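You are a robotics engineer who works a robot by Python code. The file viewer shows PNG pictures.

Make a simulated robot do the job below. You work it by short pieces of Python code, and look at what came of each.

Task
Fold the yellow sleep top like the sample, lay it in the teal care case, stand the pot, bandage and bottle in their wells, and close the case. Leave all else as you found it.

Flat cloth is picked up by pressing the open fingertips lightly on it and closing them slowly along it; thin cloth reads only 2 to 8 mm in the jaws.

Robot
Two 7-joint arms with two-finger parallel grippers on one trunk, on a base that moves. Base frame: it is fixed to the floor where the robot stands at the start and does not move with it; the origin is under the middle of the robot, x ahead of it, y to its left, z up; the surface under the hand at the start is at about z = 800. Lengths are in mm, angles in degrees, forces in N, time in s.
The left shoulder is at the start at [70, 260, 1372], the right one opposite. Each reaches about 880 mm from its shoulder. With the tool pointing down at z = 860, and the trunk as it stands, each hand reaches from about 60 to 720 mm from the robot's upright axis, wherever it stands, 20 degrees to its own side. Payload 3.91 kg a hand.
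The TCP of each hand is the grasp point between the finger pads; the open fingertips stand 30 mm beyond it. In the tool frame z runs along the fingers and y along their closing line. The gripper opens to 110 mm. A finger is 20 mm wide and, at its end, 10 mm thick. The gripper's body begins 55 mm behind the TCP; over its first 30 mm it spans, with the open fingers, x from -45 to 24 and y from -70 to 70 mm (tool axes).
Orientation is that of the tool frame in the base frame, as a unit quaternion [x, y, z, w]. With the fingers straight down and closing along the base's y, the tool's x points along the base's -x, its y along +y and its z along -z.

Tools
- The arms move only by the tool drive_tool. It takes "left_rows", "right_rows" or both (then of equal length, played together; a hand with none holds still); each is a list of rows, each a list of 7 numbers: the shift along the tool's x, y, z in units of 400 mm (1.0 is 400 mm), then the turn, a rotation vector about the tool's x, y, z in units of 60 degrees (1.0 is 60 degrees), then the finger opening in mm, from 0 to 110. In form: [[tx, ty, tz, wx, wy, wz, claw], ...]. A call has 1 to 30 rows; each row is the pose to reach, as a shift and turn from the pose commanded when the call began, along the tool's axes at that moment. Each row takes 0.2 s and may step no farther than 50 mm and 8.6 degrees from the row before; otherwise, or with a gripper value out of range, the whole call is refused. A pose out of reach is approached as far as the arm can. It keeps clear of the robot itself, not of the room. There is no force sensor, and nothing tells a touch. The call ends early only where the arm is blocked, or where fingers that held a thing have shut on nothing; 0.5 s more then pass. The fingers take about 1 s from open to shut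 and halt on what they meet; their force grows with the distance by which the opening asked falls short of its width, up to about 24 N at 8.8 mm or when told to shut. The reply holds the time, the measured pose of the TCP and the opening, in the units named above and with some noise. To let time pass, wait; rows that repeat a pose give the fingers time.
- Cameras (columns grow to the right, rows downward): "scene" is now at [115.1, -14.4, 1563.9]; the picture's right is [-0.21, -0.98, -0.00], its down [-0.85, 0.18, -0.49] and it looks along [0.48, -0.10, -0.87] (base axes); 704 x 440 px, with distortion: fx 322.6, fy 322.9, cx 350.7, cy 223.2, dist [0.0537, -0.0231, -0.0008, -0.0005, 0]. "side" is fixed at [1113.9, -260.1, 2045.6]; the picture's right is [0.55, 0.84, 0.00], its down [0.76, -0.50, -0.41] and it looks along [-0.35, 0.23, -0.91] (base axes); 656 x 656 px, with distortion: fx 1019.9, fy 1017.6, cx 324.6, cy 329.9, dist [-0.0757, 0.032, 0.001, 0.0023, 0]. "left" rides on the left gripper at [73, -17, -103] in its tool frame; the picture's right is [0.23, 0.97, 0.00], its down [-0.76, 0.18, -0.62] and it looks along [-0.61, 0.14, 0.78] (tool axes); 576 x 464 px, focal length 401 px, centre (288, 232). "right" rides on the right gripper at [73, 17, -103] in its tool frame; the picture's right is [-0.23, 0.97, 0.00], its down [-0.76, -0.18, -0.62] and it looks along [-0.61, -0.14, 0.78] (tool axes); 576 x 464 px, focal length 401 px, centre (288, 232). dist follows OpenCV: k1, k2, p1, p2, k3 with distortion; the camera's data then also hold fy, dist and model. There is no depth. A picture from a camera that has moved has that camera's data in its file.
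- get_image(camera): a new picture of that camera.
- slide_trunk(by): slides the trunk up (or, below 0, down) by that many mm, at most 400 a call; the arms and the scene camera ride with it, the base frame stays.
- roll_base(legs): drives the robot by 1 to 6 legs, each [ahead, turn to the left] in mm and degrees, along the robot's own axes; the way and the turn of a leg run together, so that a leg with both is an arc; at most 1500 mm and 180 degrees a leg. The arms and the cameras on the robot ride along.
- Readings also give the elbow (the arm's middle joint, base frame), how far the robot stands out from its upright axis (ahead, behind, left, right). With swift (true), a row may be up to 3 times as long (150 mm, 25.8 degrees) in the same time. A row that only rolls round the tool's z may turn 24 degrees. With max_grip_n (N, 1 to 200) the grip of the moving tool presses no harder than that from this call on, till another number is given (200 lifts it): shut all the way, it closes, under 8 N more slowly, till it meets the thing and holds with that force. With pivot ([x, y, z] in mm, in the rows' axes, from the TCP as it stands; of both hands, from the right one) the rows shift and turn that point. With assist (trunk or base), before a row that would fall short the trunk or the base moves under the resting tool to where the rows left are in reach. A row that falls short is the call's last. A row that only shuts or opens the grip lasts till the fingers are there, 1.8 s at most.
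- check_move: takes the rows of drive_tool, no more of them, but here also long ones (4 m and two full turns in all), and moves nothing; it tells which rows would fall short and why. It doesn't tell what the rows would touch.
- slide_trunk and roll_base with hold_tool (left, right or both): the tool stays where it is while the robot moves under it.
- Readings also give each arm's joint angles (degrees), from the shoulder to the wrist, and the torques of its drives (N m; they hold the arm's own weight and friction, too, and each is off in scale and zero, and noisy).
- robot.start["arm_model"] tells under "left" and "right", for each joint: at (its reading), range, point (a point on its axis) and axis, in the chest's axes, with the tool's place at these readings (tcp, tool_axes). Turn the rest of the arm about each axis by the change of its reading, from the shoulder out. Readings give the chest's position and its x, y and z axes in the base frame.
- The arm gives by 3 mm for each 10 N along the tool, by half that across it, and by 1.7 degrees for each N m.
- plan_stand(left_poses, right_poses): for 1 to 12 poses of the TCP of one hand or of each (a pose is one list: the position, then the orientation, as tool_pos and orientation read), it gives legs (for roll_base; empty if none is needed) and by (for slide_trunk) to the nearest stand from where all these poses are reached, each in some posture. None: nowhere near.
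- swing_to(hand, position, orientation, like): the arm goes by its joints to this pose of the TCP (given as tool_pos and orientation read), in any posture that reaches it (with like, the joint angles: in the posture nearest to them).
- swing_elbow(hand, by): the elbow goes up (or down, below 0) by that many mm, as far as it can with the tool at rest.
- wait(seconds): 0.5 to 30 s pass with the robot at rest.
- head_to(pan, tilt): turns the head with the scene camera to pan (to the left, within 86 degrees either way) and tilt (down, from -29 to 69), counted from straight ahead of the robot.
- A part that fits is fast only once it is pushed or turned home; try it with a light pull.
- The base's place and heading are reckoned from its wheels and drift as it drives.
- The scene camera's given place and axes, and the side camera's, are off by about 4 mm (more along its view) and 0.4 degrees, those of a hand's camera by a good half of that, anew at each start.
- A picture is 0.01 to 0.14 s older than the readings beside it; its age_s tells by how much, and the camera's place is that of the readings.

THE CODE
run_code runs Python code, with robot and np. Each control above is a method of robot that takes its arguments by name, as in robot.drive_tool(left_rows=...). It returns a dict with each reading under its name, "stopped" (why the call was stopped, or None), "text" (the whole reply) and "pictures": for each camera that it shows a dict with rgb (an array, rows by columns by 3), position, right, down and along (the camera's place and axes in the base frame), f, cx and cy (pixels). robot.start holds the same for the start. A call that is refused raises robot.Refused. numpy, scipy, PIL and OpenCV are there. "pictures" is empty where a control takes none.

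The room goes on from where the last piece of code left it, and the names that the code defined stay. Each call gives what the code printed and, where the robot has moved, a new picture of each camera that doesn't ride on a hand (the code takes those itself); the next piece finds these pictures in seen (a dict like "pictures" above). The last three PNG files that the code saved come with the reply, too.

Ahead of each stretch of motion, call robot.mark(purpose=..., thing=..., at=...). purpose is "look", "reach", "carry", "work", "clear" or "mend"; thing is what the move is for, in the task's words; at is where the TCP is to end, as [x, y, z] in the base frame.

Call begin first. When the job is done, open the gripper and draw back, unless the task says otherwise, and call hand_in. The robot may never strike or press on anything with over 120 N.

Request:
begin()

```text
The code runs in /workdir/runs/start0.
time: 0.0
left_tool_pos: [445.6, 102.0, 920.7]
left_orientation: [-0.001, 1.0, -0.001, 0.0]
left_finger_gap: 110.0
left_joint angles: [11.7, -4.8, -22.5, 102.1, 0.4, -114.7, 22.7]
left_joint torques: [10.58, -5.51, -0.64, 5.82, -0.02, 0.01, 0.2]
left_elbow: [174.0, 217.0, 1009.0]
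right_tool_pos: [516.2, -366.1, 971.5]
right_orientation: [0.0, 1.0, 0.0, 0.0]
right_finger_gap: 110.0
right_joint angles: [80.6, 45.7, -102.6, 90.6, -70.7, -6.7, 134.4]
right_joint torques: [22.2, 1.21, 6.57, 0.77, 0.0, 0.09, -0.13]
right_elbow: [351.0, -510.0, 1319.0]
trunk travel left (down, up): [-882.0, 58.0]
robot x, y, heading: [-0.3, -0.1, 0.0]
stands out: [580.0, 280.0, 320.0, 590.0]
chest position: [0.2, -0.2, 1371.8]
chest axes: [[1.0, 0.0, -0.0002], [0.0, 1.0, 0.0002], [0.0002, -0.0002, 1.0]]
head pan, tilt: [-12.2, 60.7]
at 0 s; pictures: scene, side
```

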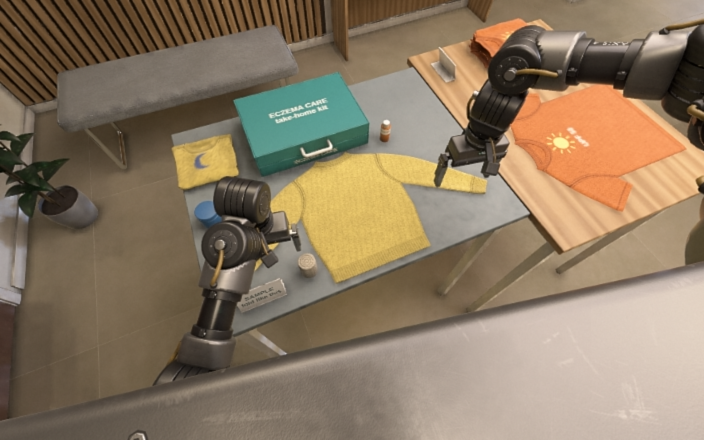

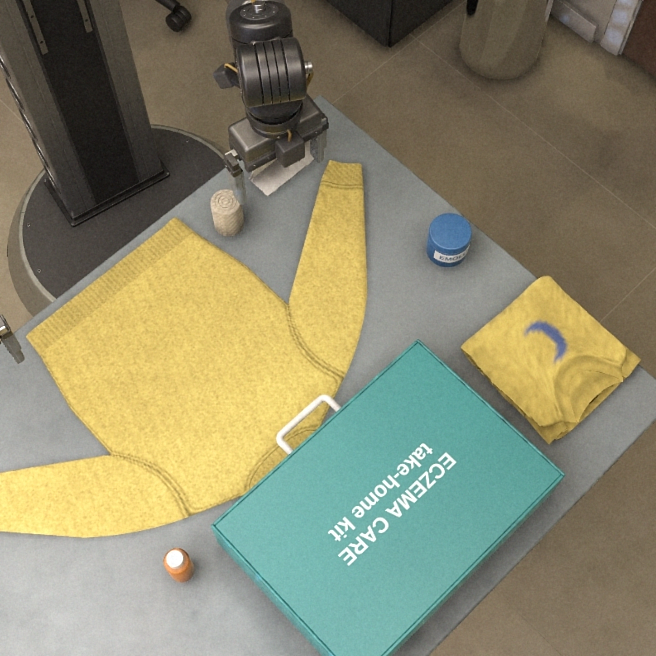

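```python
import json, os
from PIL import Image
print(robot.start.keys())
print(json.dumps(robot.start['arm_model'],default=str))
print({k:(type(v)) for k,v in robot.start['pictures']['scene'].items()})
for c in ['left','right']:
    r=robot.get_image(camera=c)
    p=r['pictures'][c]
    print({k:v for k,v in p.items() if k!='rgb'})
    Image.fromarray(p['rgb']).resize((1152,928),Image.LANCZOS).save(c+'.png')
p=robot.start['pictures']['side']
Image.fromarray(p['rgb']).resize((1312,1312),Image.LANCZOS).save('side.png')
print({k:v for k,v in p.items() if k!='rgb'})
print({k:v for k,v in robot.start['pictures']['scene'].items() if k!='rgb'})
print(os.getcwd())
```

```text
dict_keys(['stopped', 'text', 'time', 'left_tool_pos', 'left_orientation', 'left_finger_gap', 'left_joint angles', 'left_joint torques', 'left_elbow', 'right_tool_pos', 'right_orientation', 'right_finger_gap', 'right_joint angles', 'right_joint torques', 'right_elbow', 'trunk travel left (down, up)', 'robot x, y, heading', 'stands out', 'chest position', 'chest axes', 'head pan, tilt', 'pictures', 'arm_model'])
{"left": {"at": [11.72, -4.79, -22.46, 102.09, 0.41, -114.72, 22.66], "range": [[-66.0, 170.0], [-23.0, 147.0], [-147.0, 147.0], [2.0, 144.0], [-84.0, 84.0], [-115.0, 115.0], [-172.0, 172.0]], "point": [[69.8, 188.0, 0.1], [69.8, 260.4, 0.0], [92.8, 250.9, -110.7], [174.3, 216.9, -362.4], [380.3, 129.6, -293.4], [445.3, 102.6, -260.9], [445.3, 102.5, -315.9]], "axis": [[0.0, -1.0, 0.0002], [0.9791, 0.0, 0.2033], [-0.2026, 0.0837, 0.9757], [-0.3898, -0.9209, -0.0019], [-0.3862, 0.1616, 0.9081], [-0.3838, -0.9234, 0.0011], [-0.0001, 0.0012, 1.0]], "slides": [false, false, false, false, false, false, false], "tcp": [445.3, 102.3, -450.9], "tool_axes": [[-1.0, -0.0017, -0.0001], [-0.0017, 1.0, -0.0012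], [0.0001, -0.0012, -1.0]]}, "right": {"at": [80.61, 45.73, -102.63, 90.56, -70.72, -6.72, 134.4], "range": [[-66.0, 170.0], [-23.0, 147.0], [-147.0, 147.0], [2.0, 144.0], [-84.0, 84.0], [-115.0, 115.0], [-172.0, 172.0]], "point": [[69.8, -187.6, 0.1], [69.8, -259.9, 0.1], [148.0, -341.2, -12.8], [350.7, -509.8, -53.1], [522.4, -372.1, -133.0], [516.0, -365.7, -210.0], [516.0, -365.7, -265.0]], "axis": [[0.0, -1.0, 0.0002], [-0.163, -0.0002, -0.9866], [0.6887, -0.7161, -0.1137], [0.3135, 0.1527, 0.9372], [0.695, -0.7094, -0.1169], [0.7143, 0.6999, -0.0007], [-0.0004, -0.0006, -1.0]], "slides": [false, false, false, false, false, false, false], "tcp": [515.9, -365.8, -400.0], "tool_axes": [[-1.0, -0.0002, 0.0004], [-0.0002, 1.0, -0.0006], [-0.0004, -0.0006, -1.0]]}}
{'position': <class 'numpy.ndarray'>, 'right': <class 'numpy.ndarray'>, 'down': <class 'numpy.ndarray'>, 'along': <class 'numpy.ndarray'>, 'f': <class 'float'>, 'cx': <class 'float'>, 'cy': <class 'float'>, 'fy': <class 'float'>, 'dist': <class 'numpy.ndarray'>, 'model': <class 'str'>, 'age_s': <class 'float'>, 'rgb': <class 'numpy.ndarray'>}
{'position': array([ 373.2,   84.2, 1023.6]), 'right': array([-2.281e-01,  9.737e-01, -5.000e-04]), 'down': array([0.7604, 0.1786, 0.6243]), 'along': array([ 0.608 ,  0.142 , -0.7811]), 'f': 400.7, 'cx': 288.0, 'cy': 232.0, 'age_s': 0.036}
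{'position': array([ 443.4, -349.3, 1074.6]), 'right': array([2.276e-01, 9.738e-01, 6.000e-04]), 'down': array([ 0.7608, -0.1783,  0.6241]), 'along': array([ 0.6078, -0.1415, -0.7814]), 'f': 400.7, 'cx': 288.0, 'cy': 232.0, 'age_s': 0.044}
{'position': array([1113.9, -260.1, 2045.6]), 'right': array([0.5466, 0.8374, 0.    ]), 'down': array([ 0.7619, -0.4973, -0.4149]), 'along': array([-0.3475,  0.2268, -0.9098]), 'f': 1019.9, 'cx': 324.6, 'cy': 329.9, 'fy': 1017.6, 'dist': array([-0.0757,  0.032 ,  0.001 ,  0.0023,  0.    ]), 'model': 'radial', 'age_s': 0.045}
{'position': array([ 115.1,  -14.4, 1563.9]), 'right': array([-2.116e-01, -9.774e-01, -1.000e-04]), 'down': array([-0.8528,  0.1847, -0.4885]), 'along': array([ 0.4775, -0.1033, -0.8726]), 'f': 322.6, 'cx': 350.7, 'cy': 223.2, 'fy': 322.9, 'dist': array([ 0.0537, -0.0231, -0.0008, -0.0005,  0.    ]), 'model': 'radial', 'age_s': 0.031}
/workdir/runs/start0
at 0 s; pictures: left.png, right.png, side.png
```

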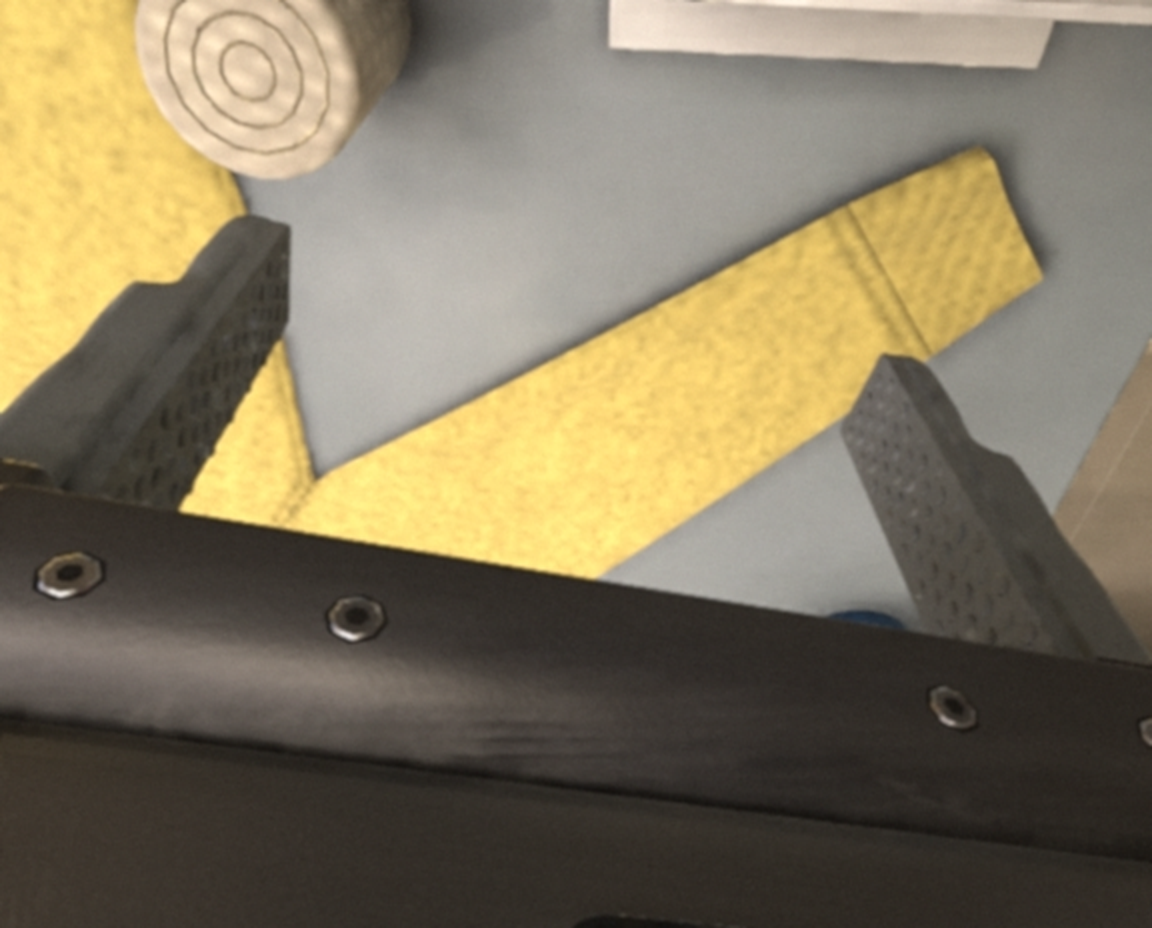

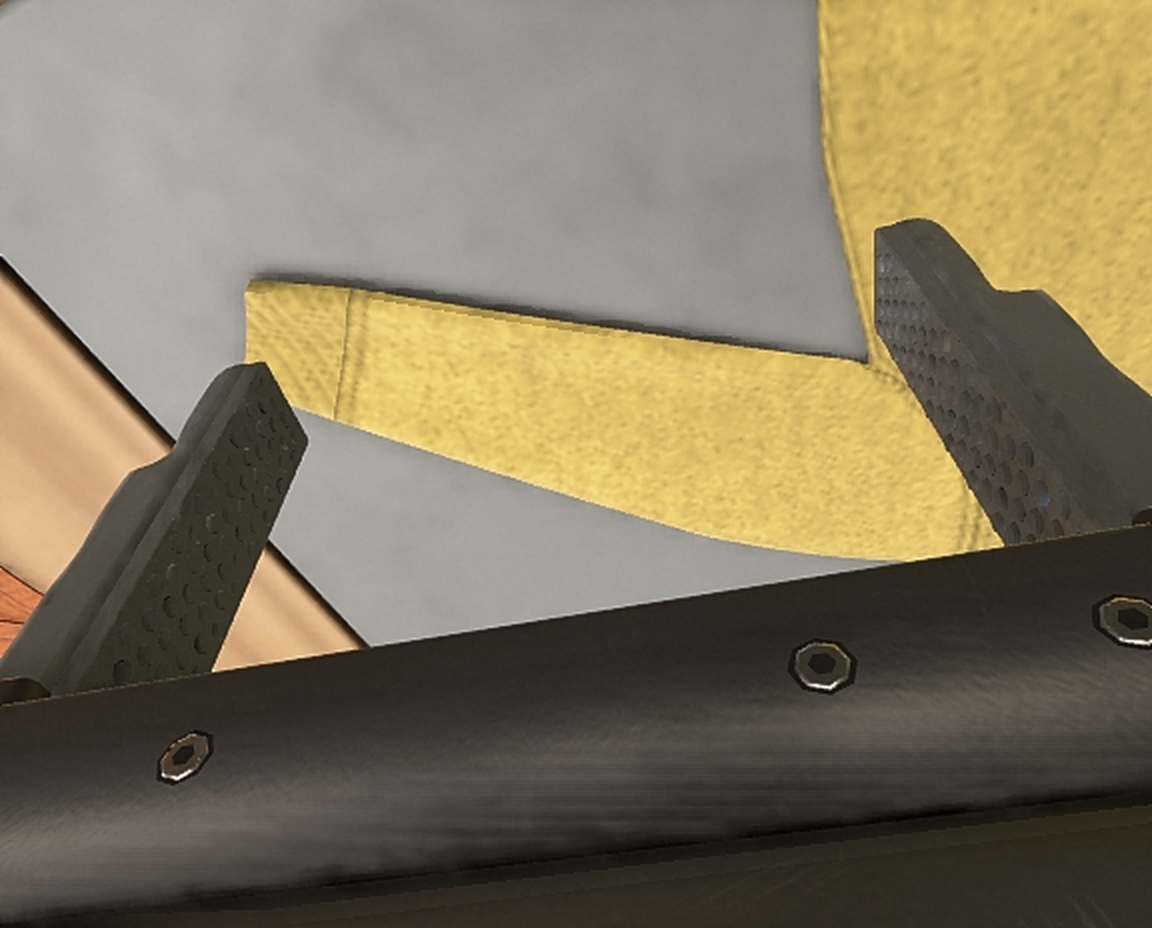

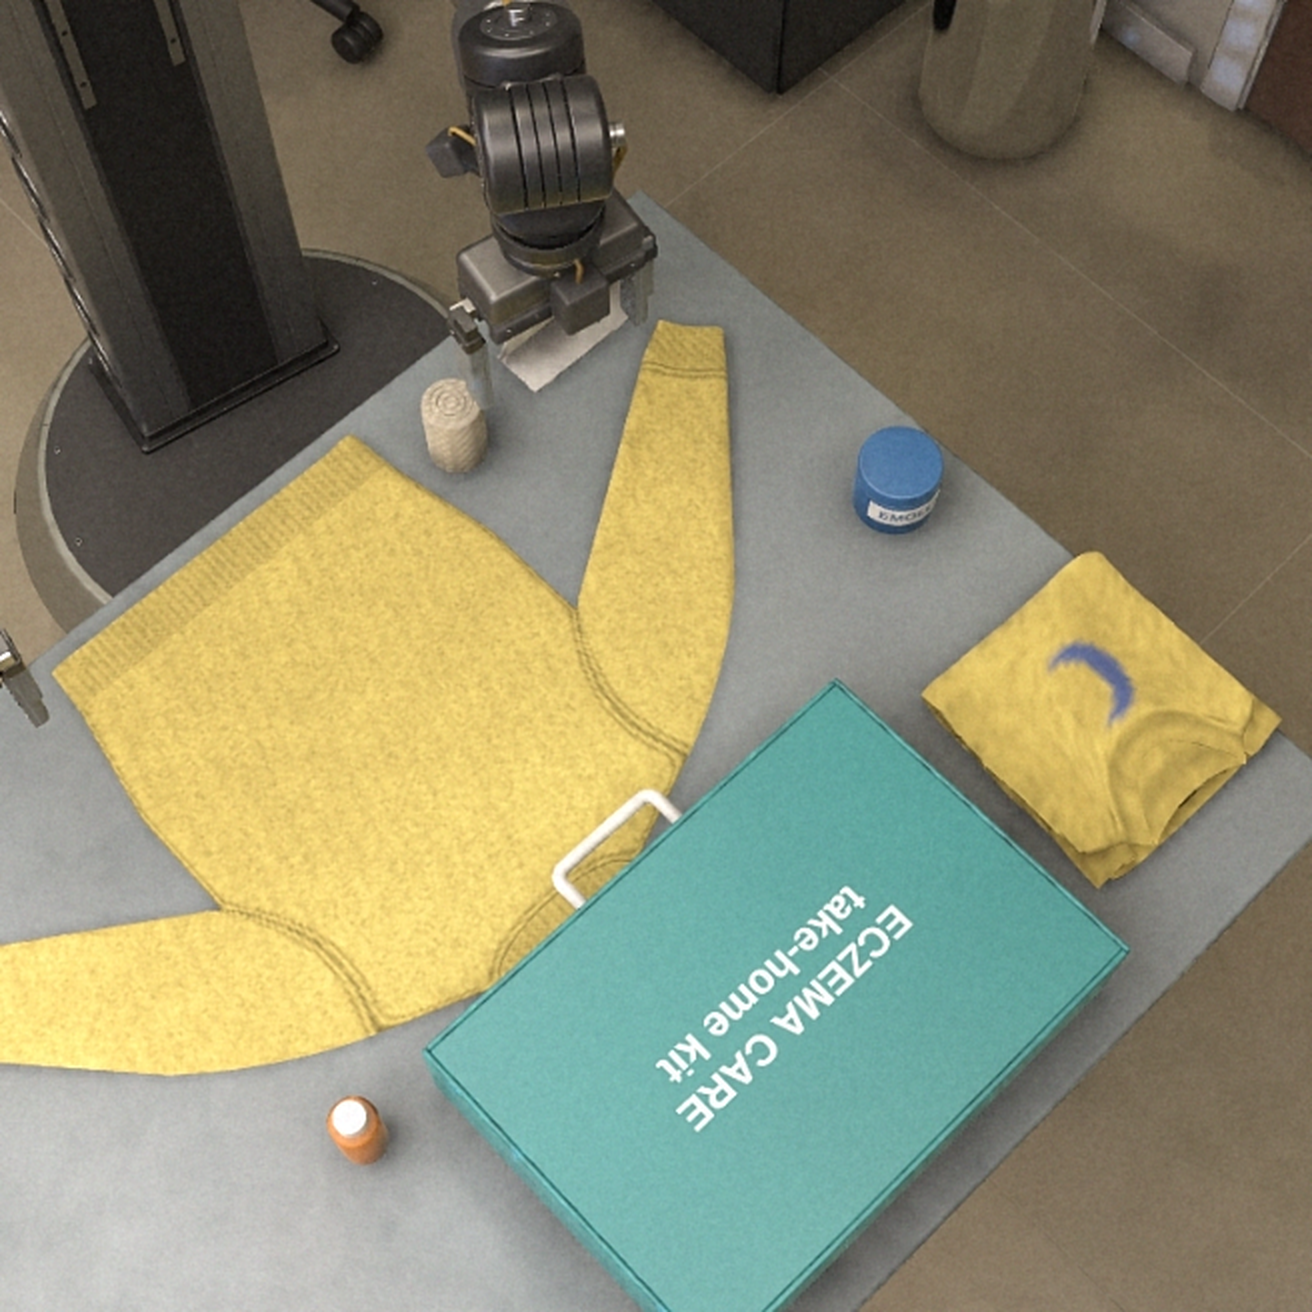

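```python
src='''
import numpy as np, cv2
from PIL import Image, ImageDraw
from scipy.spatial.transform import Rotation as Rot, Slerp
def Kof(p):
    return np.array([[p['f'],0,p['cx']],[0,p.get('fy',p['f']),p['cy']],[0,0,1.]]), np.array(p.get('dist',np.zeros(5)),float)
def Rof(p):
    R=np.array([p['right'],p['down'],p['along']],float)
    u,s,vt=np.linalg.svd(R); return u@vt
def proj(p,X):
    X=np.asarray(X,float); sh=X.shape[:-1]
    K,d=Kof(p); Xc=(X.reshape(-1,3)-p['position'])@Rof(p).T
    x=Xc[:,0]/Xc[:,2]; y=Xc[:,1]/Xc[:,2]; r2=x*x+y*y
    k1,k2,p1,p2,k3=d
    rad=1+k1*r2+k2*r2**2+k3*r2**3
    xd=x*rad+2*p1*x*y+p2*(r2+2*x*x); yd=y*rad+p1*(r2+2*y*y)+2*p2*x*y
    uv=np.stack([K[0,0]*xd+K[0,2],K[1,1]*yd+K[1,2]],-1)
    uv[(Xc[:,2]<=0)|(r2>2.5)]=-1e4
    return uv.reshape(sh+(2,))
def ray(p,uv):
    K,d=Kof(p)
    n=cv2.undistortPoints(np.array(uv,float).reshape(-1,1,2),K,d).reshape(2)
    v=Rof(p).T@np.array([n[0],n[1],1]); return v/np.linalg.norm(v)
def onz(p,uv,z):
    v=ray(p,uv); return p['position']+v*(z-p['position'][2])/v[2]
def tri(*obs):
    A=np.zeros((3,3)); b=np.zeros(3)
    for p,uv in obs:
        v=ray(p,uv); M=np.eye(3)-np.outer(v,v); A+=M; b+=M@p['position']
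    X=np.linalg.solve(A,b)
    res=[np.linalg.norm(np.cross(X-p['position'],ray(p,uv))) for p,uv in obs]
    return np.round(X,1),np.round(res,1)
def ortho(p,z,xr=(250,1100),yr=(-600,450),s=1.2,grid=50,name=None):
    W=int((yr[1]-yr[0])*s); H=int((xr[1]-xr[0])*s)
    jj,ii=np.meshgrid(np.arange(W),np.arange(H))
    X=np.stack([xr[1]-ii/s,yr[1]-jj/s,np.full(ii.shape,float(z))],-1)
    uv=proj(p,X).astype(np.float32)
    im=Image.fromarray(cv2.remap(p['rgb'],uv[...,0],uv[...,1],cv2.INTER_CUBIC))
    if grid:
        d=ImageDraw.Draw(im,'RGBA')
        for x in range(int(np.ceil(xr[0]/grid)*grid),xr[1]+1,grid):
            i=(xr[1]-x)*s; d.line([(0,i),(W,i)],fill=(255,0,0,70)); d.text((2,i+1),str(x),fill=(255,255,255,255))
        for y in range(int(np.ceil(yr[0]/grid)*grid),yr[1]+1,grid):
            j=(yr[1]-y)*s; d.line([(j,0),(j,H)],fill=(255,0,0,70)); d.text((j+2,2),str(y),fill=(255,255,255,255))
    if name: im.save(name)
    return im
def crop(p,box,s,name,grid=10):
    x0,y0,x1,y1=box
    W=int((x1-x0)*s);H=int((y1-y0)*s)
    jj,ii=np.meshgrid(np.arange(W),np.arange(H))
    im=Image.fromarray(cv2.remap(p['rgb'],(x0+jj/s).astype(np.float32),(y0+ii/s).astype(np.float32),cv2.INTER_CUBIC))
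    d=ImageDraw.Draw(im,'RGBA')
    if grid:
        for x in range(int(np.ceil(x0/grid)*grid),x1,grid):
            j=(x-x0)*s; d.line([(j,0),(j,8)],fill=(255,0,0,255)); d.text((j+2,8),str(x),fill=(255,0,0,255))
        for y in range(int(np.ceil(y0/grid)*grid),y1,grid):
            i=(y-y0)*s; d.line([(0,i),(8,i)],fill=(255,0,0,255)); d.text((10,i-4),str(y),fill=(255,0,0,255))
    if name: im.save(name)
    return im
'''
open('h.py','w').write(src); exec(src)
np.set_printoptions(suppress=True,precision=1,linewidth=160)
def avg(cam,n=6):
    ps=[robot.get_image(camera=cam)['pictures'][cam] for i in range(n)]
    p=dict(ps[0]); p['rgb']=np.mean([q['rgb'].astype(float) for q in ps],0).round().astype(np.uint8); 
    p['position']=np.mean([q['position'] for q in ps],0)
    return p
S0=avg('scene');D0=avg('side');L0=avg('left',3);R0=avg('right',3)
ortho(S0,800,name='o1.png');ortho(D0,800,name='o2.png')
crop(S0,(160,60,400,320),5,'c.png')
print(robot.get_image(camera='side')['text'])
```

```text
taken
at 0 s; pictures: o1.png, o2.png, c.png
```

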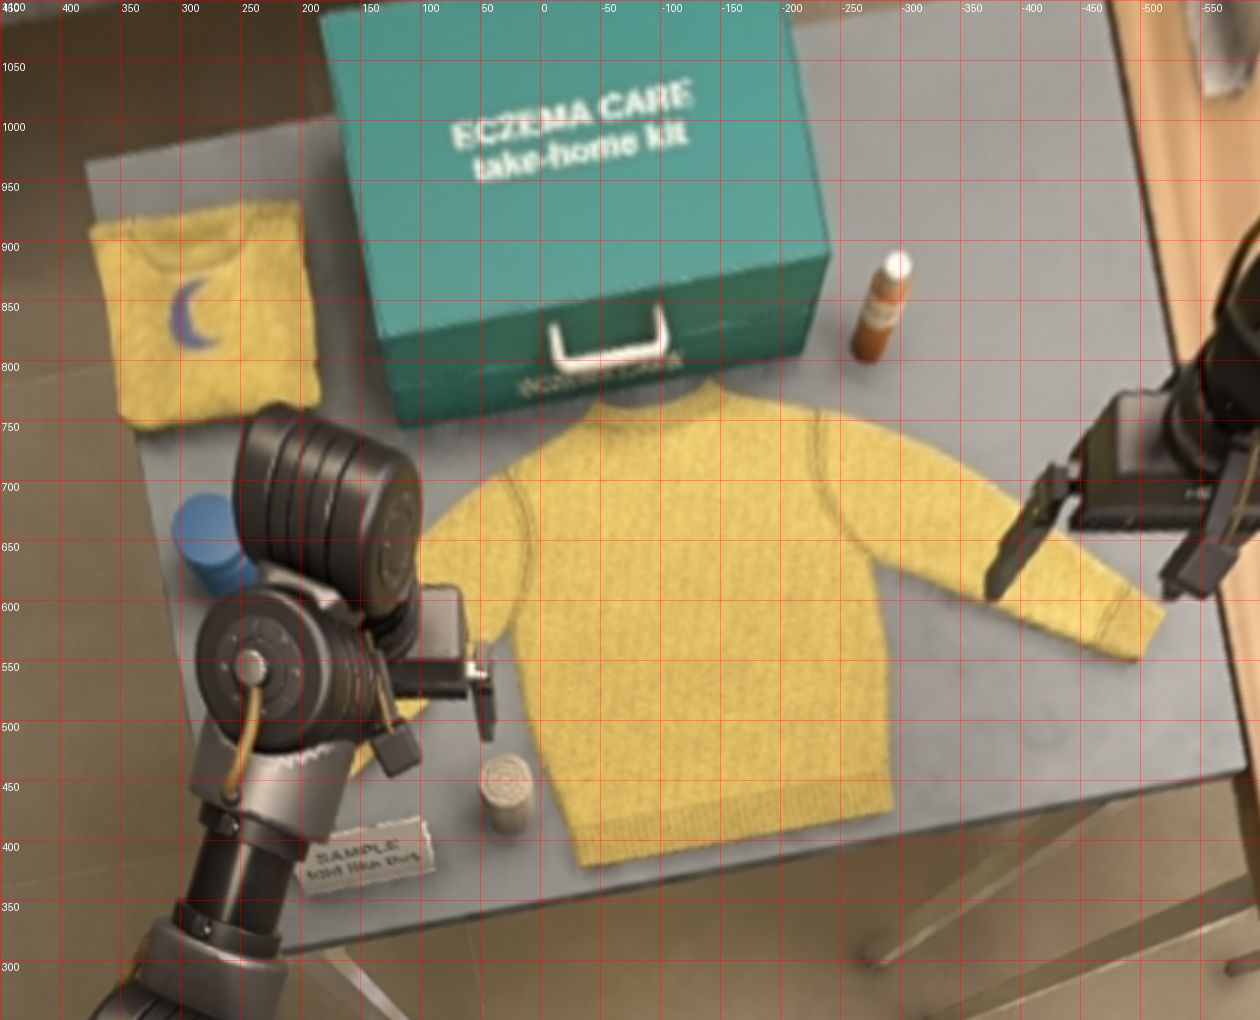

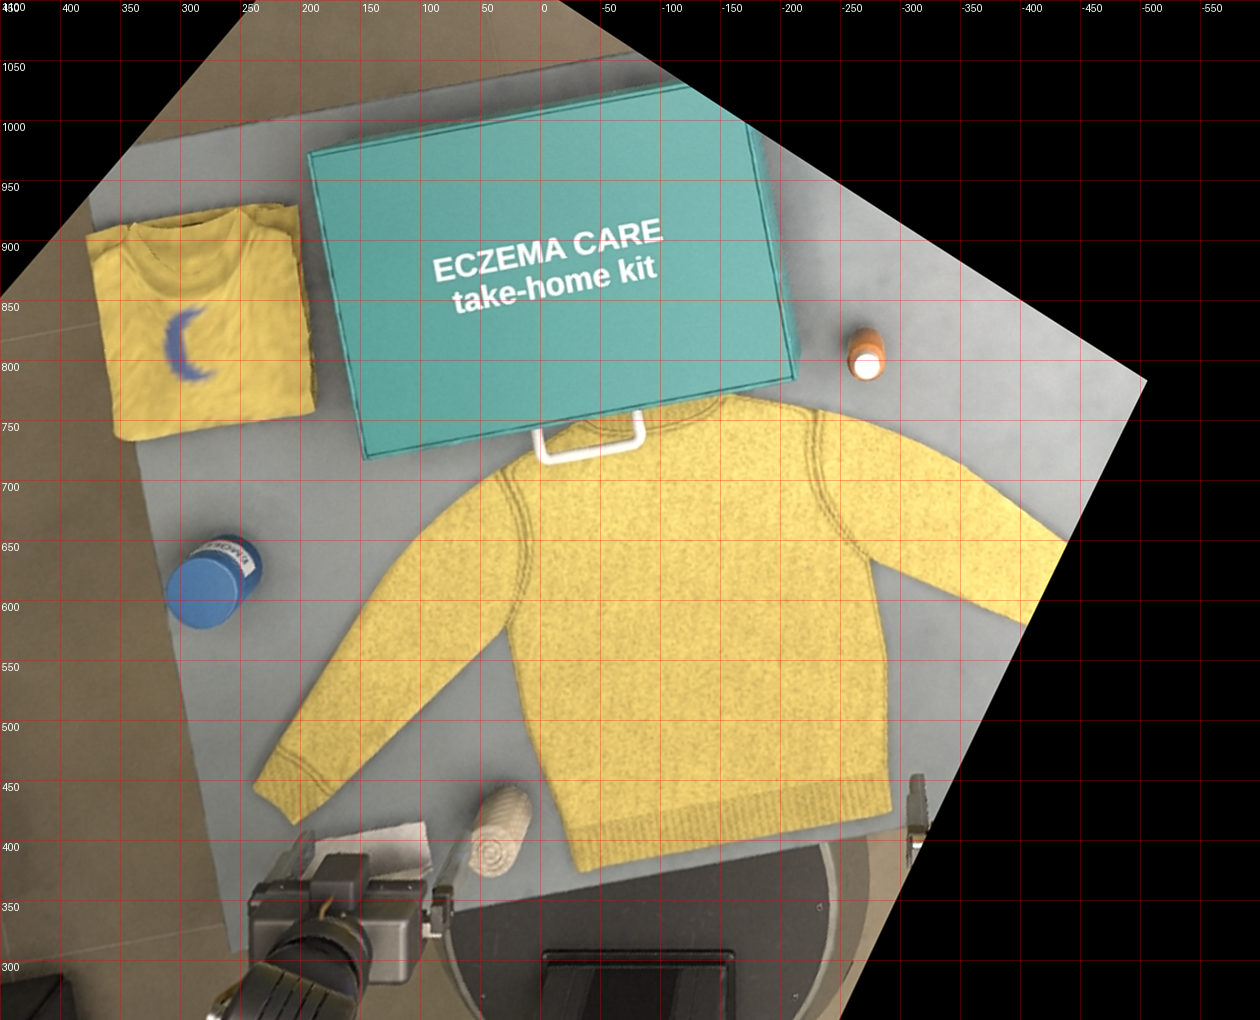

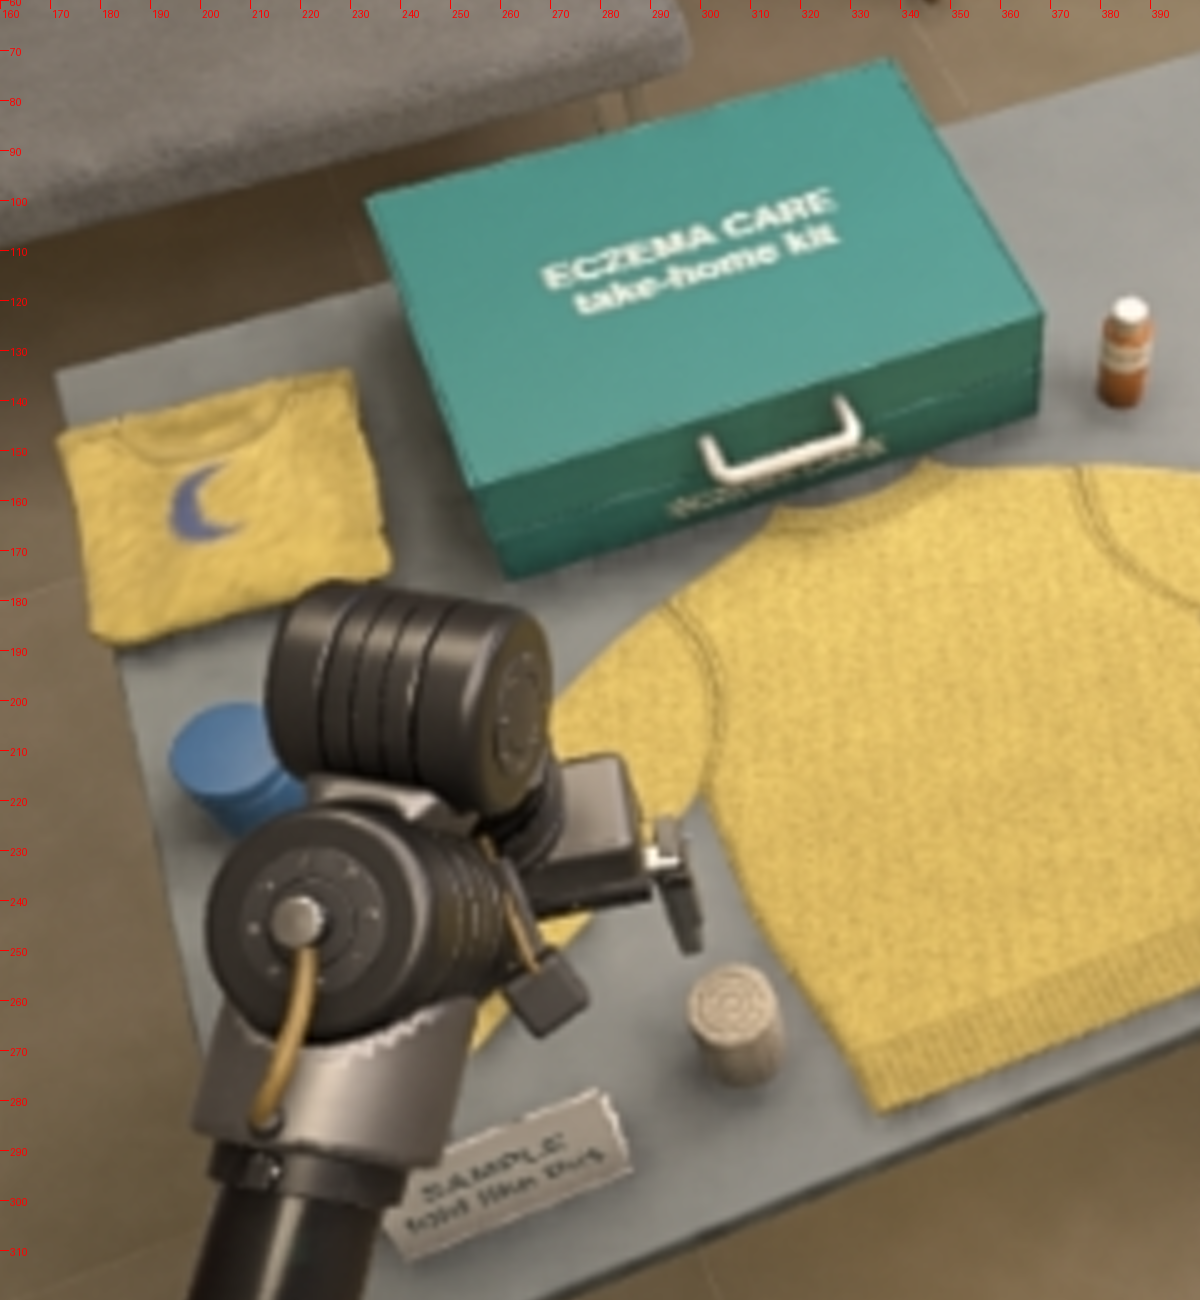

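```python
D0=avg('side',12);S0=avg('scene',12)
crop(D0,(450,265,650,455),6,'a.png')
crop(S0,(380,0,704,340),3.5,'b.png',grid=20)
crop(D0,(150,325,430,600),4.5,'c.png')
```

```text
at 0 s; pictures: a.png, b.png, c.png
```

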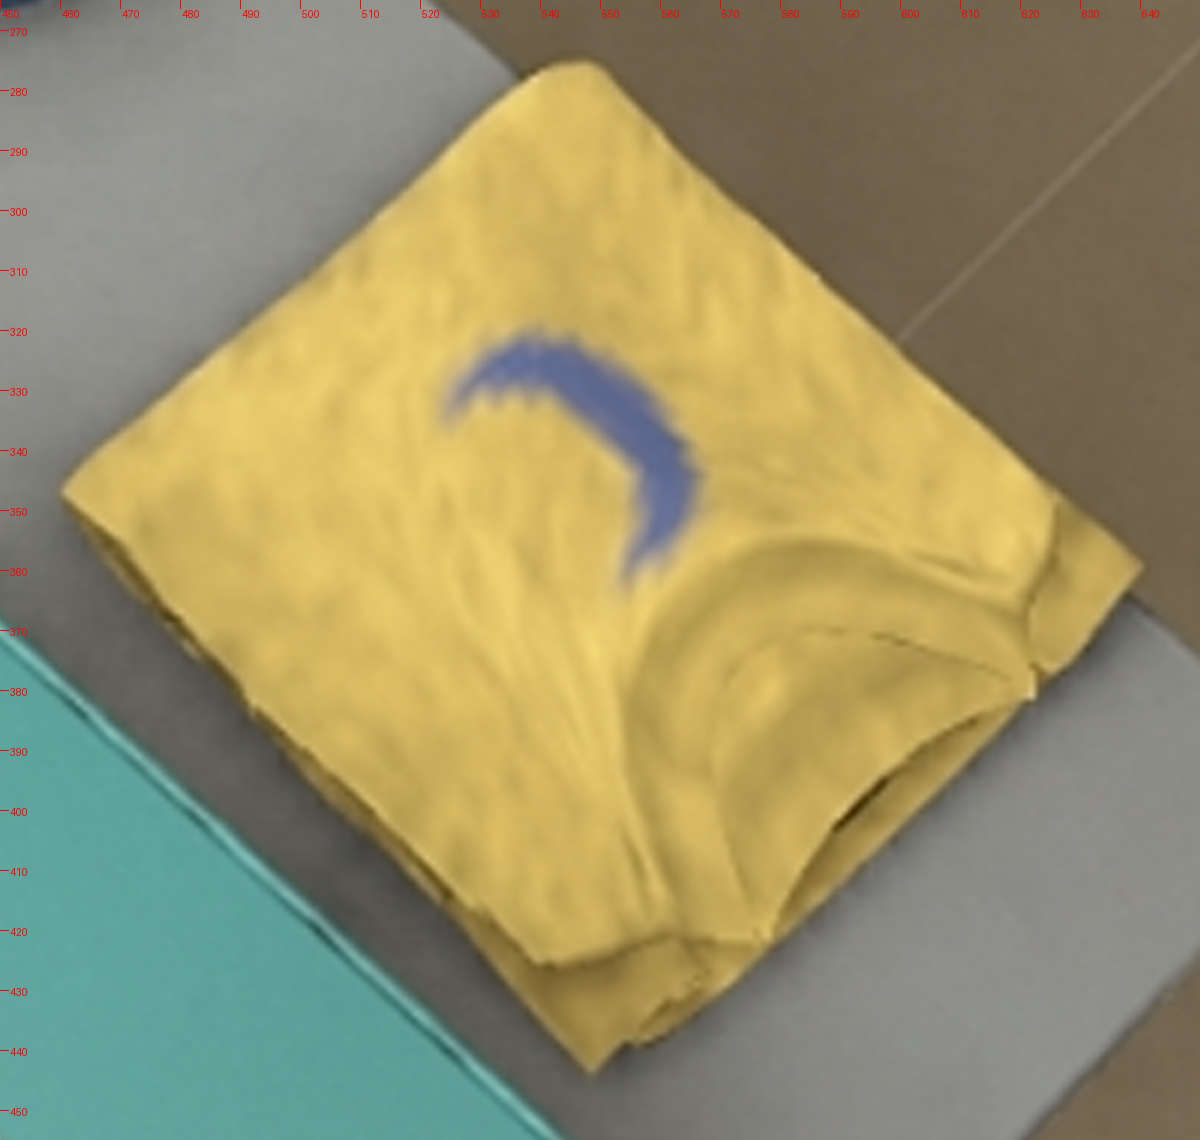

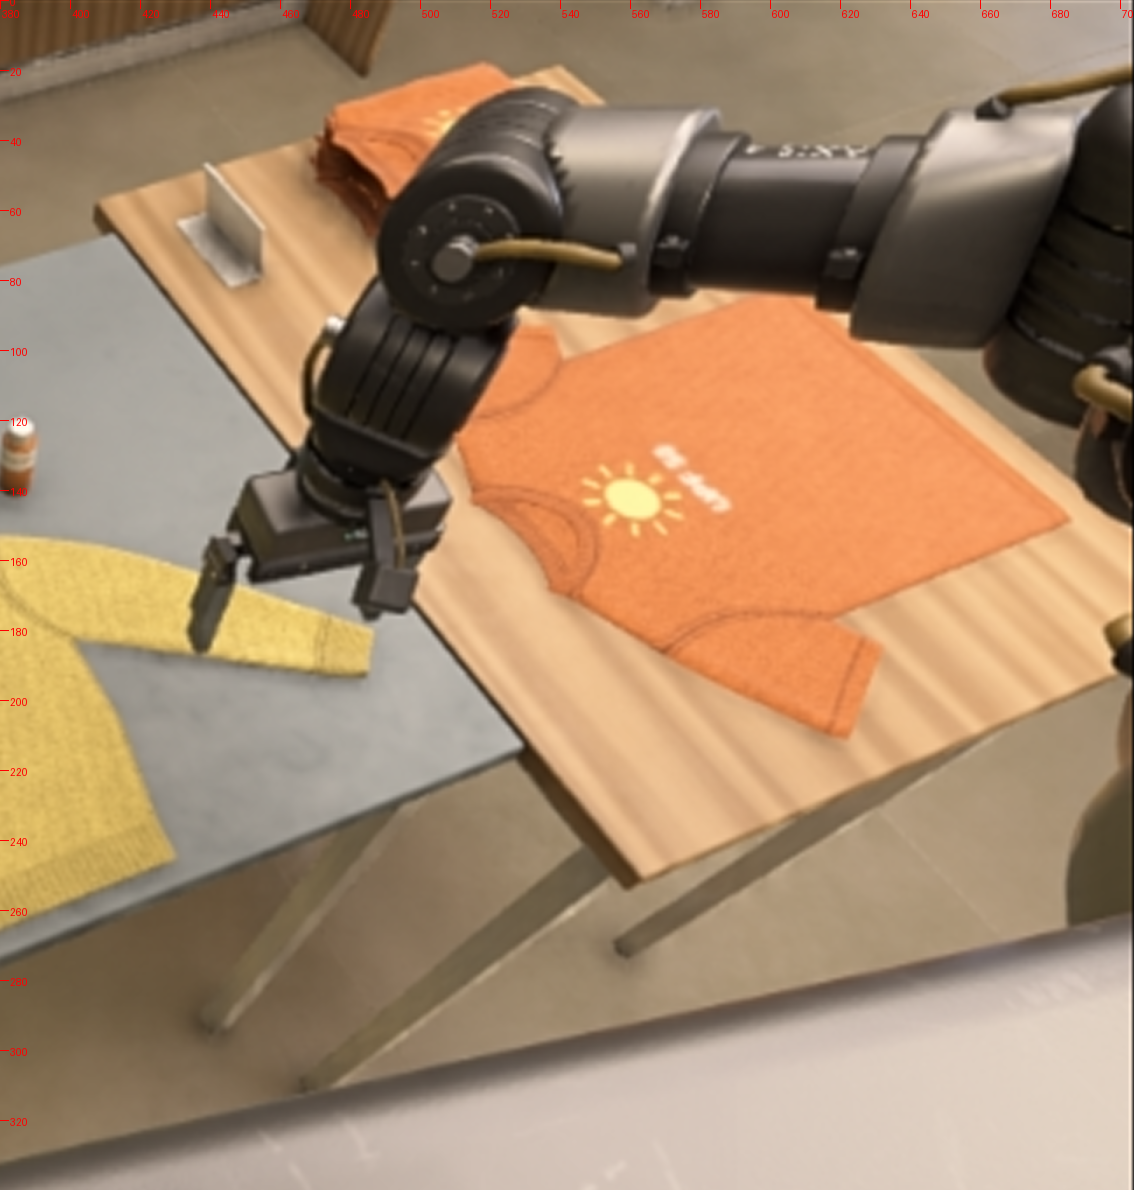

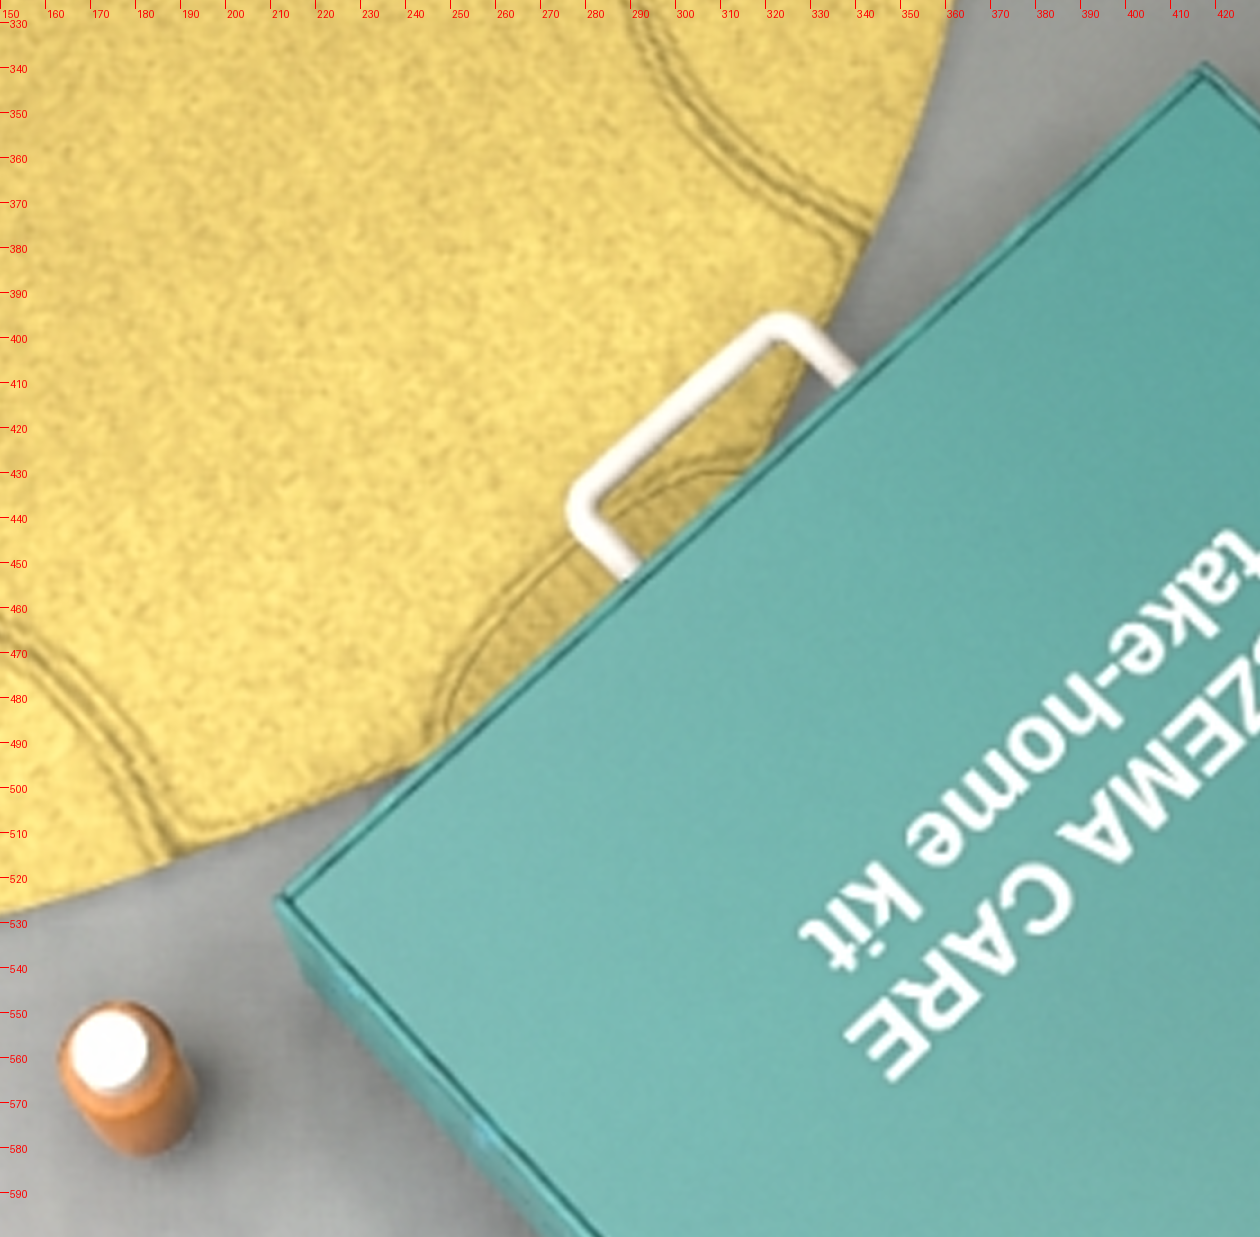

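```python
pts={
'case FL top':((160+472/5,60+485/5),(150+1204/4.5,325+62/4.5)),
'case FR top':((160+1045/5,60+311/5),(150+273/4.5,325+902/4.5)),
'case BL top':((160+366/5,60+199/5),(565,475)),
'handle L':((160+724/5,60+474/5),(150+782/4.5,325+322/4.5)),
'handle R':((160+855/5,60+436/5),(150+578/4.5,325+508/4.5)),
'bottle cap':((160+1130/5,60+309/5),(150+109/4.5,325+1048/4.5)),
'bandage top':((160+733/5,60+1003/5),(449/2-.25,401/2-.25)),
'pot top':((160+230/5,60+750/5),(900/2-.25,465/2-.25)),
'hem L':((160+877/5,60+1114/5),(350/2-.25,434/2-.25)),
'hem R':((380+176/3.5,858/3.5),(52/2-.25,673/2-.25)),
'armpit L':((160+704/5,60+795/5),(578/2-.25,610/2-.25)),
'armpit R':((380+77/3.5,638/3.5),(221/2-.25,909/2-.25)),
'sample BR':((160+351/5,60+370/5),(450+592/6,265+1074/6)),
'sample BL':((160+57/5,60+440/5),(450+1143/6,265+567/6)),
'sample FR':((160+391/5,60+572/5),(450+61/6,265+491/6)),
'moon tip top':((160+232/5,60+465/5),(450+625/6,265+590/6)),
'moon tip bot':((160+243/5,60+527/5),(450+447/6,265+420/6)),
}
for k,(a,b) in pts.items(): print(k,tri((S0,a),(D0,b)))
h=lambda x,y:(x/2-.25,y/2-.25)
print('armpit L 3',tri((L0,h(318,478)),(D0,pts['armpit L'][1])),tri((L0,h(318,478)),(S0,pts['armpit L'][0])))
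print('cuffL in',tri((L0,h(987,147)),(D0,h(660,320))))
print('cuffL out',tri((L0,h(1043,277)),(D0,h(723,327))))
print('armpit R 3',tri((R0,h(868,362)),(D0,pts['armpit R'][1])),tri((R0,h(868,362)),(S0,pts['armpit R'][0])))
print('cuffR in',tri((R0,h(246,282)),(S0,(380+367/3.5,676/3.5))))
print('bandage top',tri((L0,h(248,70)),(D0,pts['bandage top'][1]),(S0,pts['bandage top'][0])))
print('legs',onz(S0,(380+213/3.5,1025/3.5),0),onz(S0,(380+305/3.5,1087/3.5),0),onz(S0,(380+622/3.5,950/3.5),0))
print('thing on right',[onz(S0,(686,250),z) for z in (0,400,800,1100)])
print('column',[ (z,onz(D0,h(148,450),z),onz(D0,h(338,347),z)) for z in (100,200,300)])
crop(S0,(0,100,400,440),3,'a.png',grid=20)
crop(S0,(600,100,704,300),5,'b.png',grid=20)
```

```text
case FL top (array([743.7, 118.2, 883.6]), array([1.7, 1.7]))
case FR top (array([ 806. , -217.6,  882.7]), array([0.9, 0.9]))
case BL top (array([982.8, 163.4, 881.5]), array([1.2, 1.2]))
handle L (array([738.7, -17.1, 866. ]), array([0.7, 0.7]))
handle R (array([752.8, -93.3, 864.2]), array([1.6, 1.6]))
bottle cap (array([ 811.9, -272. ,  867.7]), array([0.8, 0.8]))
bandage top (array([424. ,  25.8, 860.7]), array([1.3, 1.3]))
pot top (array([626.1, 259.4, 845.1]), array([1.3, 1.3]))
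hem L (array([376. , -32.2, 803.9]), array([0.4, 0.4]))
hem R (array([ 425.3, -293.1,  800.1]), array([0.6, 0.6]))
armpit L (array([578. ,  28.4, 795.8]), array([2.7, 2.7]))
armpit R (array([ 634.5, -277. ,  801.2]), array([2.4, 2.4]))
sample BR (array([929.8, 201. , 800.7]), array([1.3, 1.3]))
sample BL (array([904.8, 376.1, 802.3]), array([1.4, 1.4]))
sample FR (array([759.4, 184.1, 805.6]), array([1.9, 1.9]))
moon tip top (array([849.2, 268.7, 817.3]), array([2.1, 2.1]))
moon tip bot (array([796.5, 260.6, 820.8]), array([1.2, 1.2]))
armpit L 3 (array([578.4,  32.7, 795.2]), array([1.5, 1.5])) (array([589.6,  28.8, 780. ]), array([3.3, 3.3]))
cuffL in (array([414.2, 206.1, 801.9]), array([0.9, 0.9]))
cuffL out (array([444.2, 241.4, 802.6]), array([1.5, 1.5]))
armpit R 3 (array([ 634. , -274.2,  798.1]), array([0.5, 0.5])) (array([ 627.6, -276.5,  808.9]), array([0.9, 0.9]))
cuffR in (array([ 540.1, -490.3,  813.2]), array([1.1, 1.1]))
bandage top (array([423.7,  27.9, 857.2]), array([3.4, 1.4, 3.5]))
legs [ 492.1 -550.9    0. ] [ 384.6 -643.     0. ] [  476.9 -1161.3     0. ]
thing on right [array([  448.2, -1857.5,     0. ]), array([  363. , -1386.1,   400. ]), array([ 277.8, -914.7,  800. ]), array([ 213.9, -561.1, 1100. ])]
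column [(100, array([-148.3, -100.5,  100. ]), array([-149.9,  142.7,  100. ])), (200, array([ -83.4, -108.7,  200. ]), array([-84.9, 122. , 200. ])), (300, array([ -18.5, -116.9,  300. ]), array([-20. , 101.3, 300. ]))]
at 0 s; pictures: a.png, b.png
```

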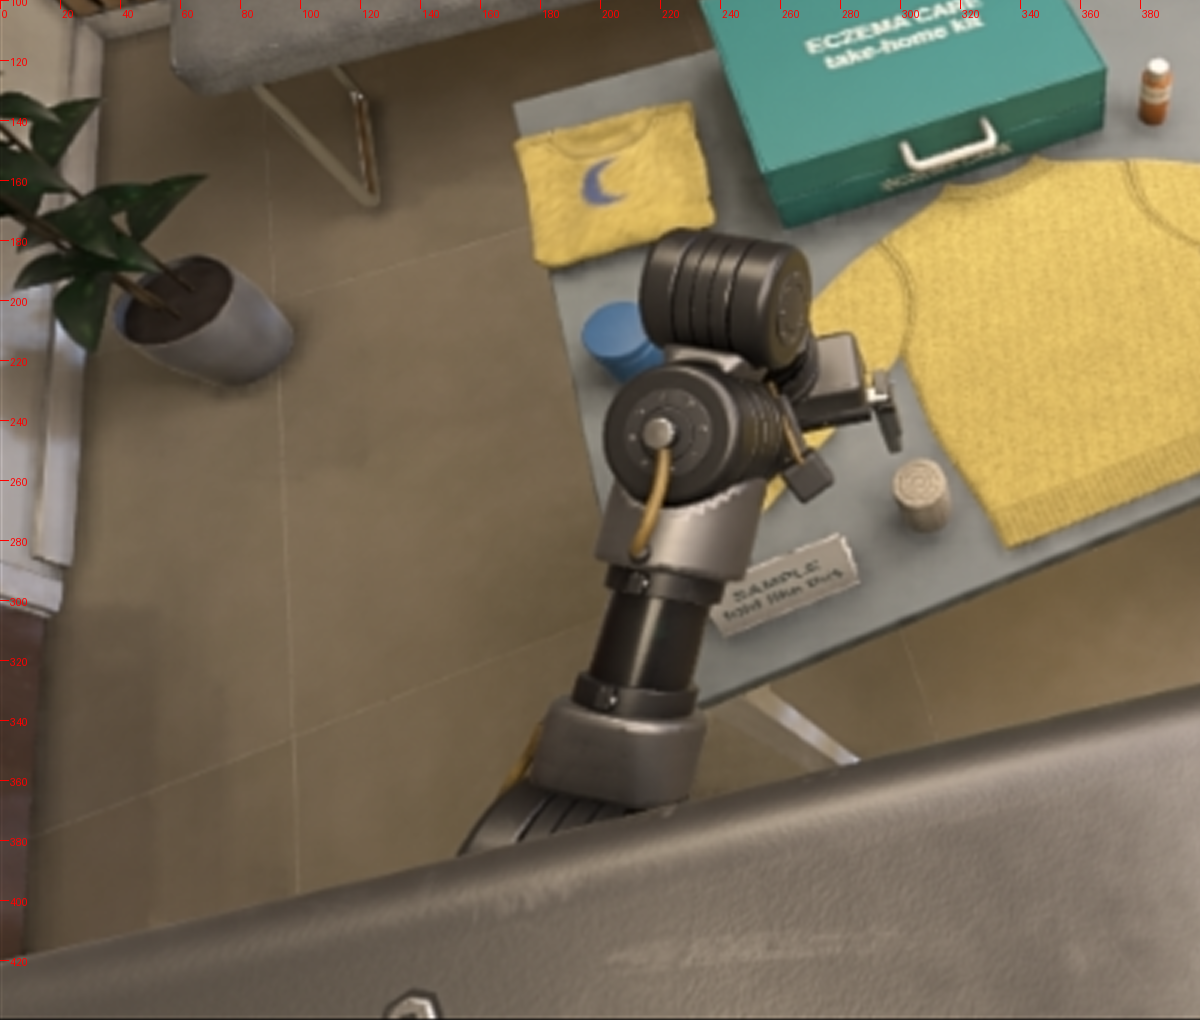

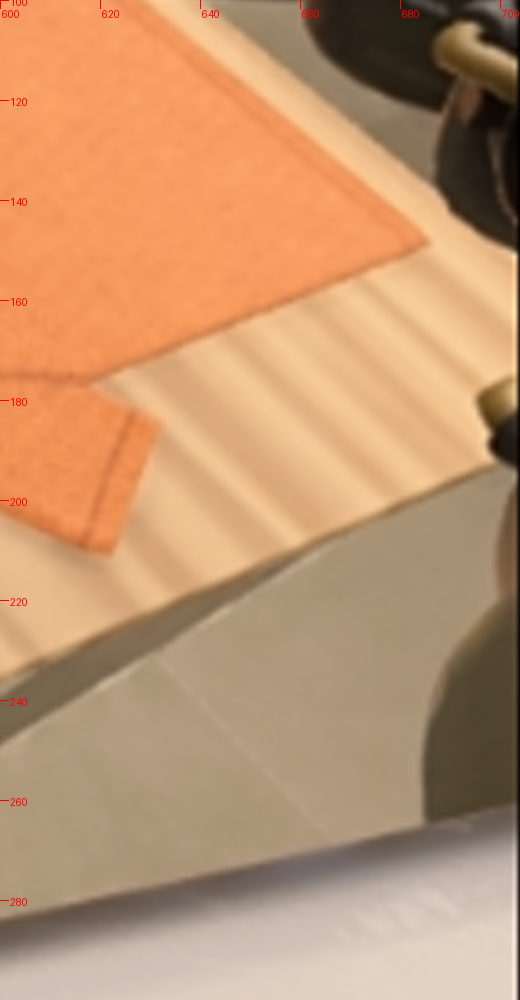

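```python
src2='''
TH=np.radians(10.7); O=np.array([400.5,-162.7,0.])
def Rz(d): return Rot.from_euler('z',d,degrees=True).as_matrix()
def Ry(d): return Rot.from_euler('y',d,degrees=True).as_matrix()
def Rx(d): return Rot.from_euler('x',d,degrees=True).as_matrix()
RT=Rz(10.7); RD=np.diag([-1.,1,-1])
def ori(yaw=0,fwd=0,left=0):
    # table frame (v,u,z): fingers down, yawed; then tips tilted toward +v by fwd, toward +u by left
    return Rx(left)@Ry(-fwd)@Rz(yaw)@RD
def tip(p,R,d=30): return (np.array(p,float)-R[:,2]*d,R)
def row(c,t,g):
    return list(c[1].T@(t[0]-c[0])/400)+list(np.degrees(Rot.from_matrix(c[1].T@t[1]).as_rotvec())/60)+[float(g)]
'''
open('h2.py','w').write(src2); exec(src2)
st=robot.start
cur={h:(np.array(st[h+'_tool_pos'],float),Rot.from_quat(st[h+'_orientation']).as_matrix()) for h in ('left','right')}
def virt(pose,stand):
    # pose in table frame -> robot frame for a stand (v,u,heading,dz)
    v,u,hd,dz=stand
    return (Rz(-hd)@(pose[0]-np.array([v,u,dz])),Rz(-hd)@pose[1])
def chk(stand,L=None,R=None):
    kw={}
    if L: kw['left_rows']=[row(cur['left'],virt(p,stand),30) for p in L]
    if R: kw['right_rows']=[row(cur['right'],virt(p,stand),30) for p in R]
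    try:
        r=robot.check_move(**kw); return r['text']
    except robot.Refused as e: return 'REF '+str(e)
def lid(theta,pitch,u=41.5,yaw=0):
    H=np.array([633,u,845.]); r=np.array([359-633,0,20.])
    p=H+Ry(theta)@r
    R=Rz(yaw)@ori(90,90-pitch)
    return tip(p,R,18)
print(lid(100,30))
for v in (-130,-180,-230):
    for dz in (0,-150):
        s=(v,0,0,dz)
        print(s,'lid',chk(s,R=[tip((250,-60,950),ori(90,40)),lid(0,50),lid(30,45),lid(60,35),lid(90,25),lid(100,20),lid(110,20)]))
```

```text
(array([ 684.7,   41.5, 1120.4]), array([[-0. , -0.5,  0.9],
       [-1. ,  0. ,  0. ],
       [-0. , -0.9, -0.5]]))
(-130, 0, 0, 0) lid right hand would fall short: row 1, 2, 3, 4, 5, 6, 7 (row 1: joint 5, 7 at its end (1 is at the shoulder); short by 66.0 mm and 18.0 degrees; the last pose is in reach with the trunk moved by -100.0 mm; with assist the robot looks for a place from which the rows are in reach)
(-130, 0, 0, -150) lid right hand would fall short: row 1, 2, 3, 4, 5, 6, 7 (row 1: the arm would meet the robot's body; short by 91.0 mm and 23.0 degrees; another posture of the arm reaches the last pose; with assist the robot looks for a place from which the rows are in reach)
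(-180, 0, 0, 0) lid right hand would fall short: row 2, 3, 4, 5, 6, 7 (row 2: the arm would meet the other arm; short by 56.0 mm and 0.0 degrees; no clear posture reaches the last pose from here; it does with the base 100.0 mm ahead and 0.0 to the left and the trunk moved by -150.0; with assist the robot looks for a place from which the rows are in reach)
(-180, 0, 0, -150) lid right hand would fall short: row 2, 3, 4, 5, 6, 7 (row 2: the arm would meet the other arm; short by 48.0 mm and 0.0 degrees; no clear posture reaches the last pose from here; it does with the base 100.0 mm ahead and 0.0 to the left; with assist the robot looks for a place from which the rows are in reach)
(-230, 0, 0, 0) lid right hand would fall short: row 2, 3, 4, 5, 6, 7 (row 2: the arm would meet the other arm; short by 65.0 mm and 0.0 degrees; no clear posture reaches the last pose from here; it does with the base 200.0 mm ahead and 0.0 to the left; with assist the robot looks for a place from which the rows are in reach)
(-230, 0, 0, -150) lid right hand would fall short: row 2, 5, 6, 7 (row 2: the arm would meet the other arm; short by 4.0 mm and 0.0 degrees; no clear posture reaches the last pose from here; it does with the base 200.0 mm ahead and 0.0 to the left; with assist the robot looks for a place from which the rows are in reach)
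at 0 s; pictures: scene, side
```

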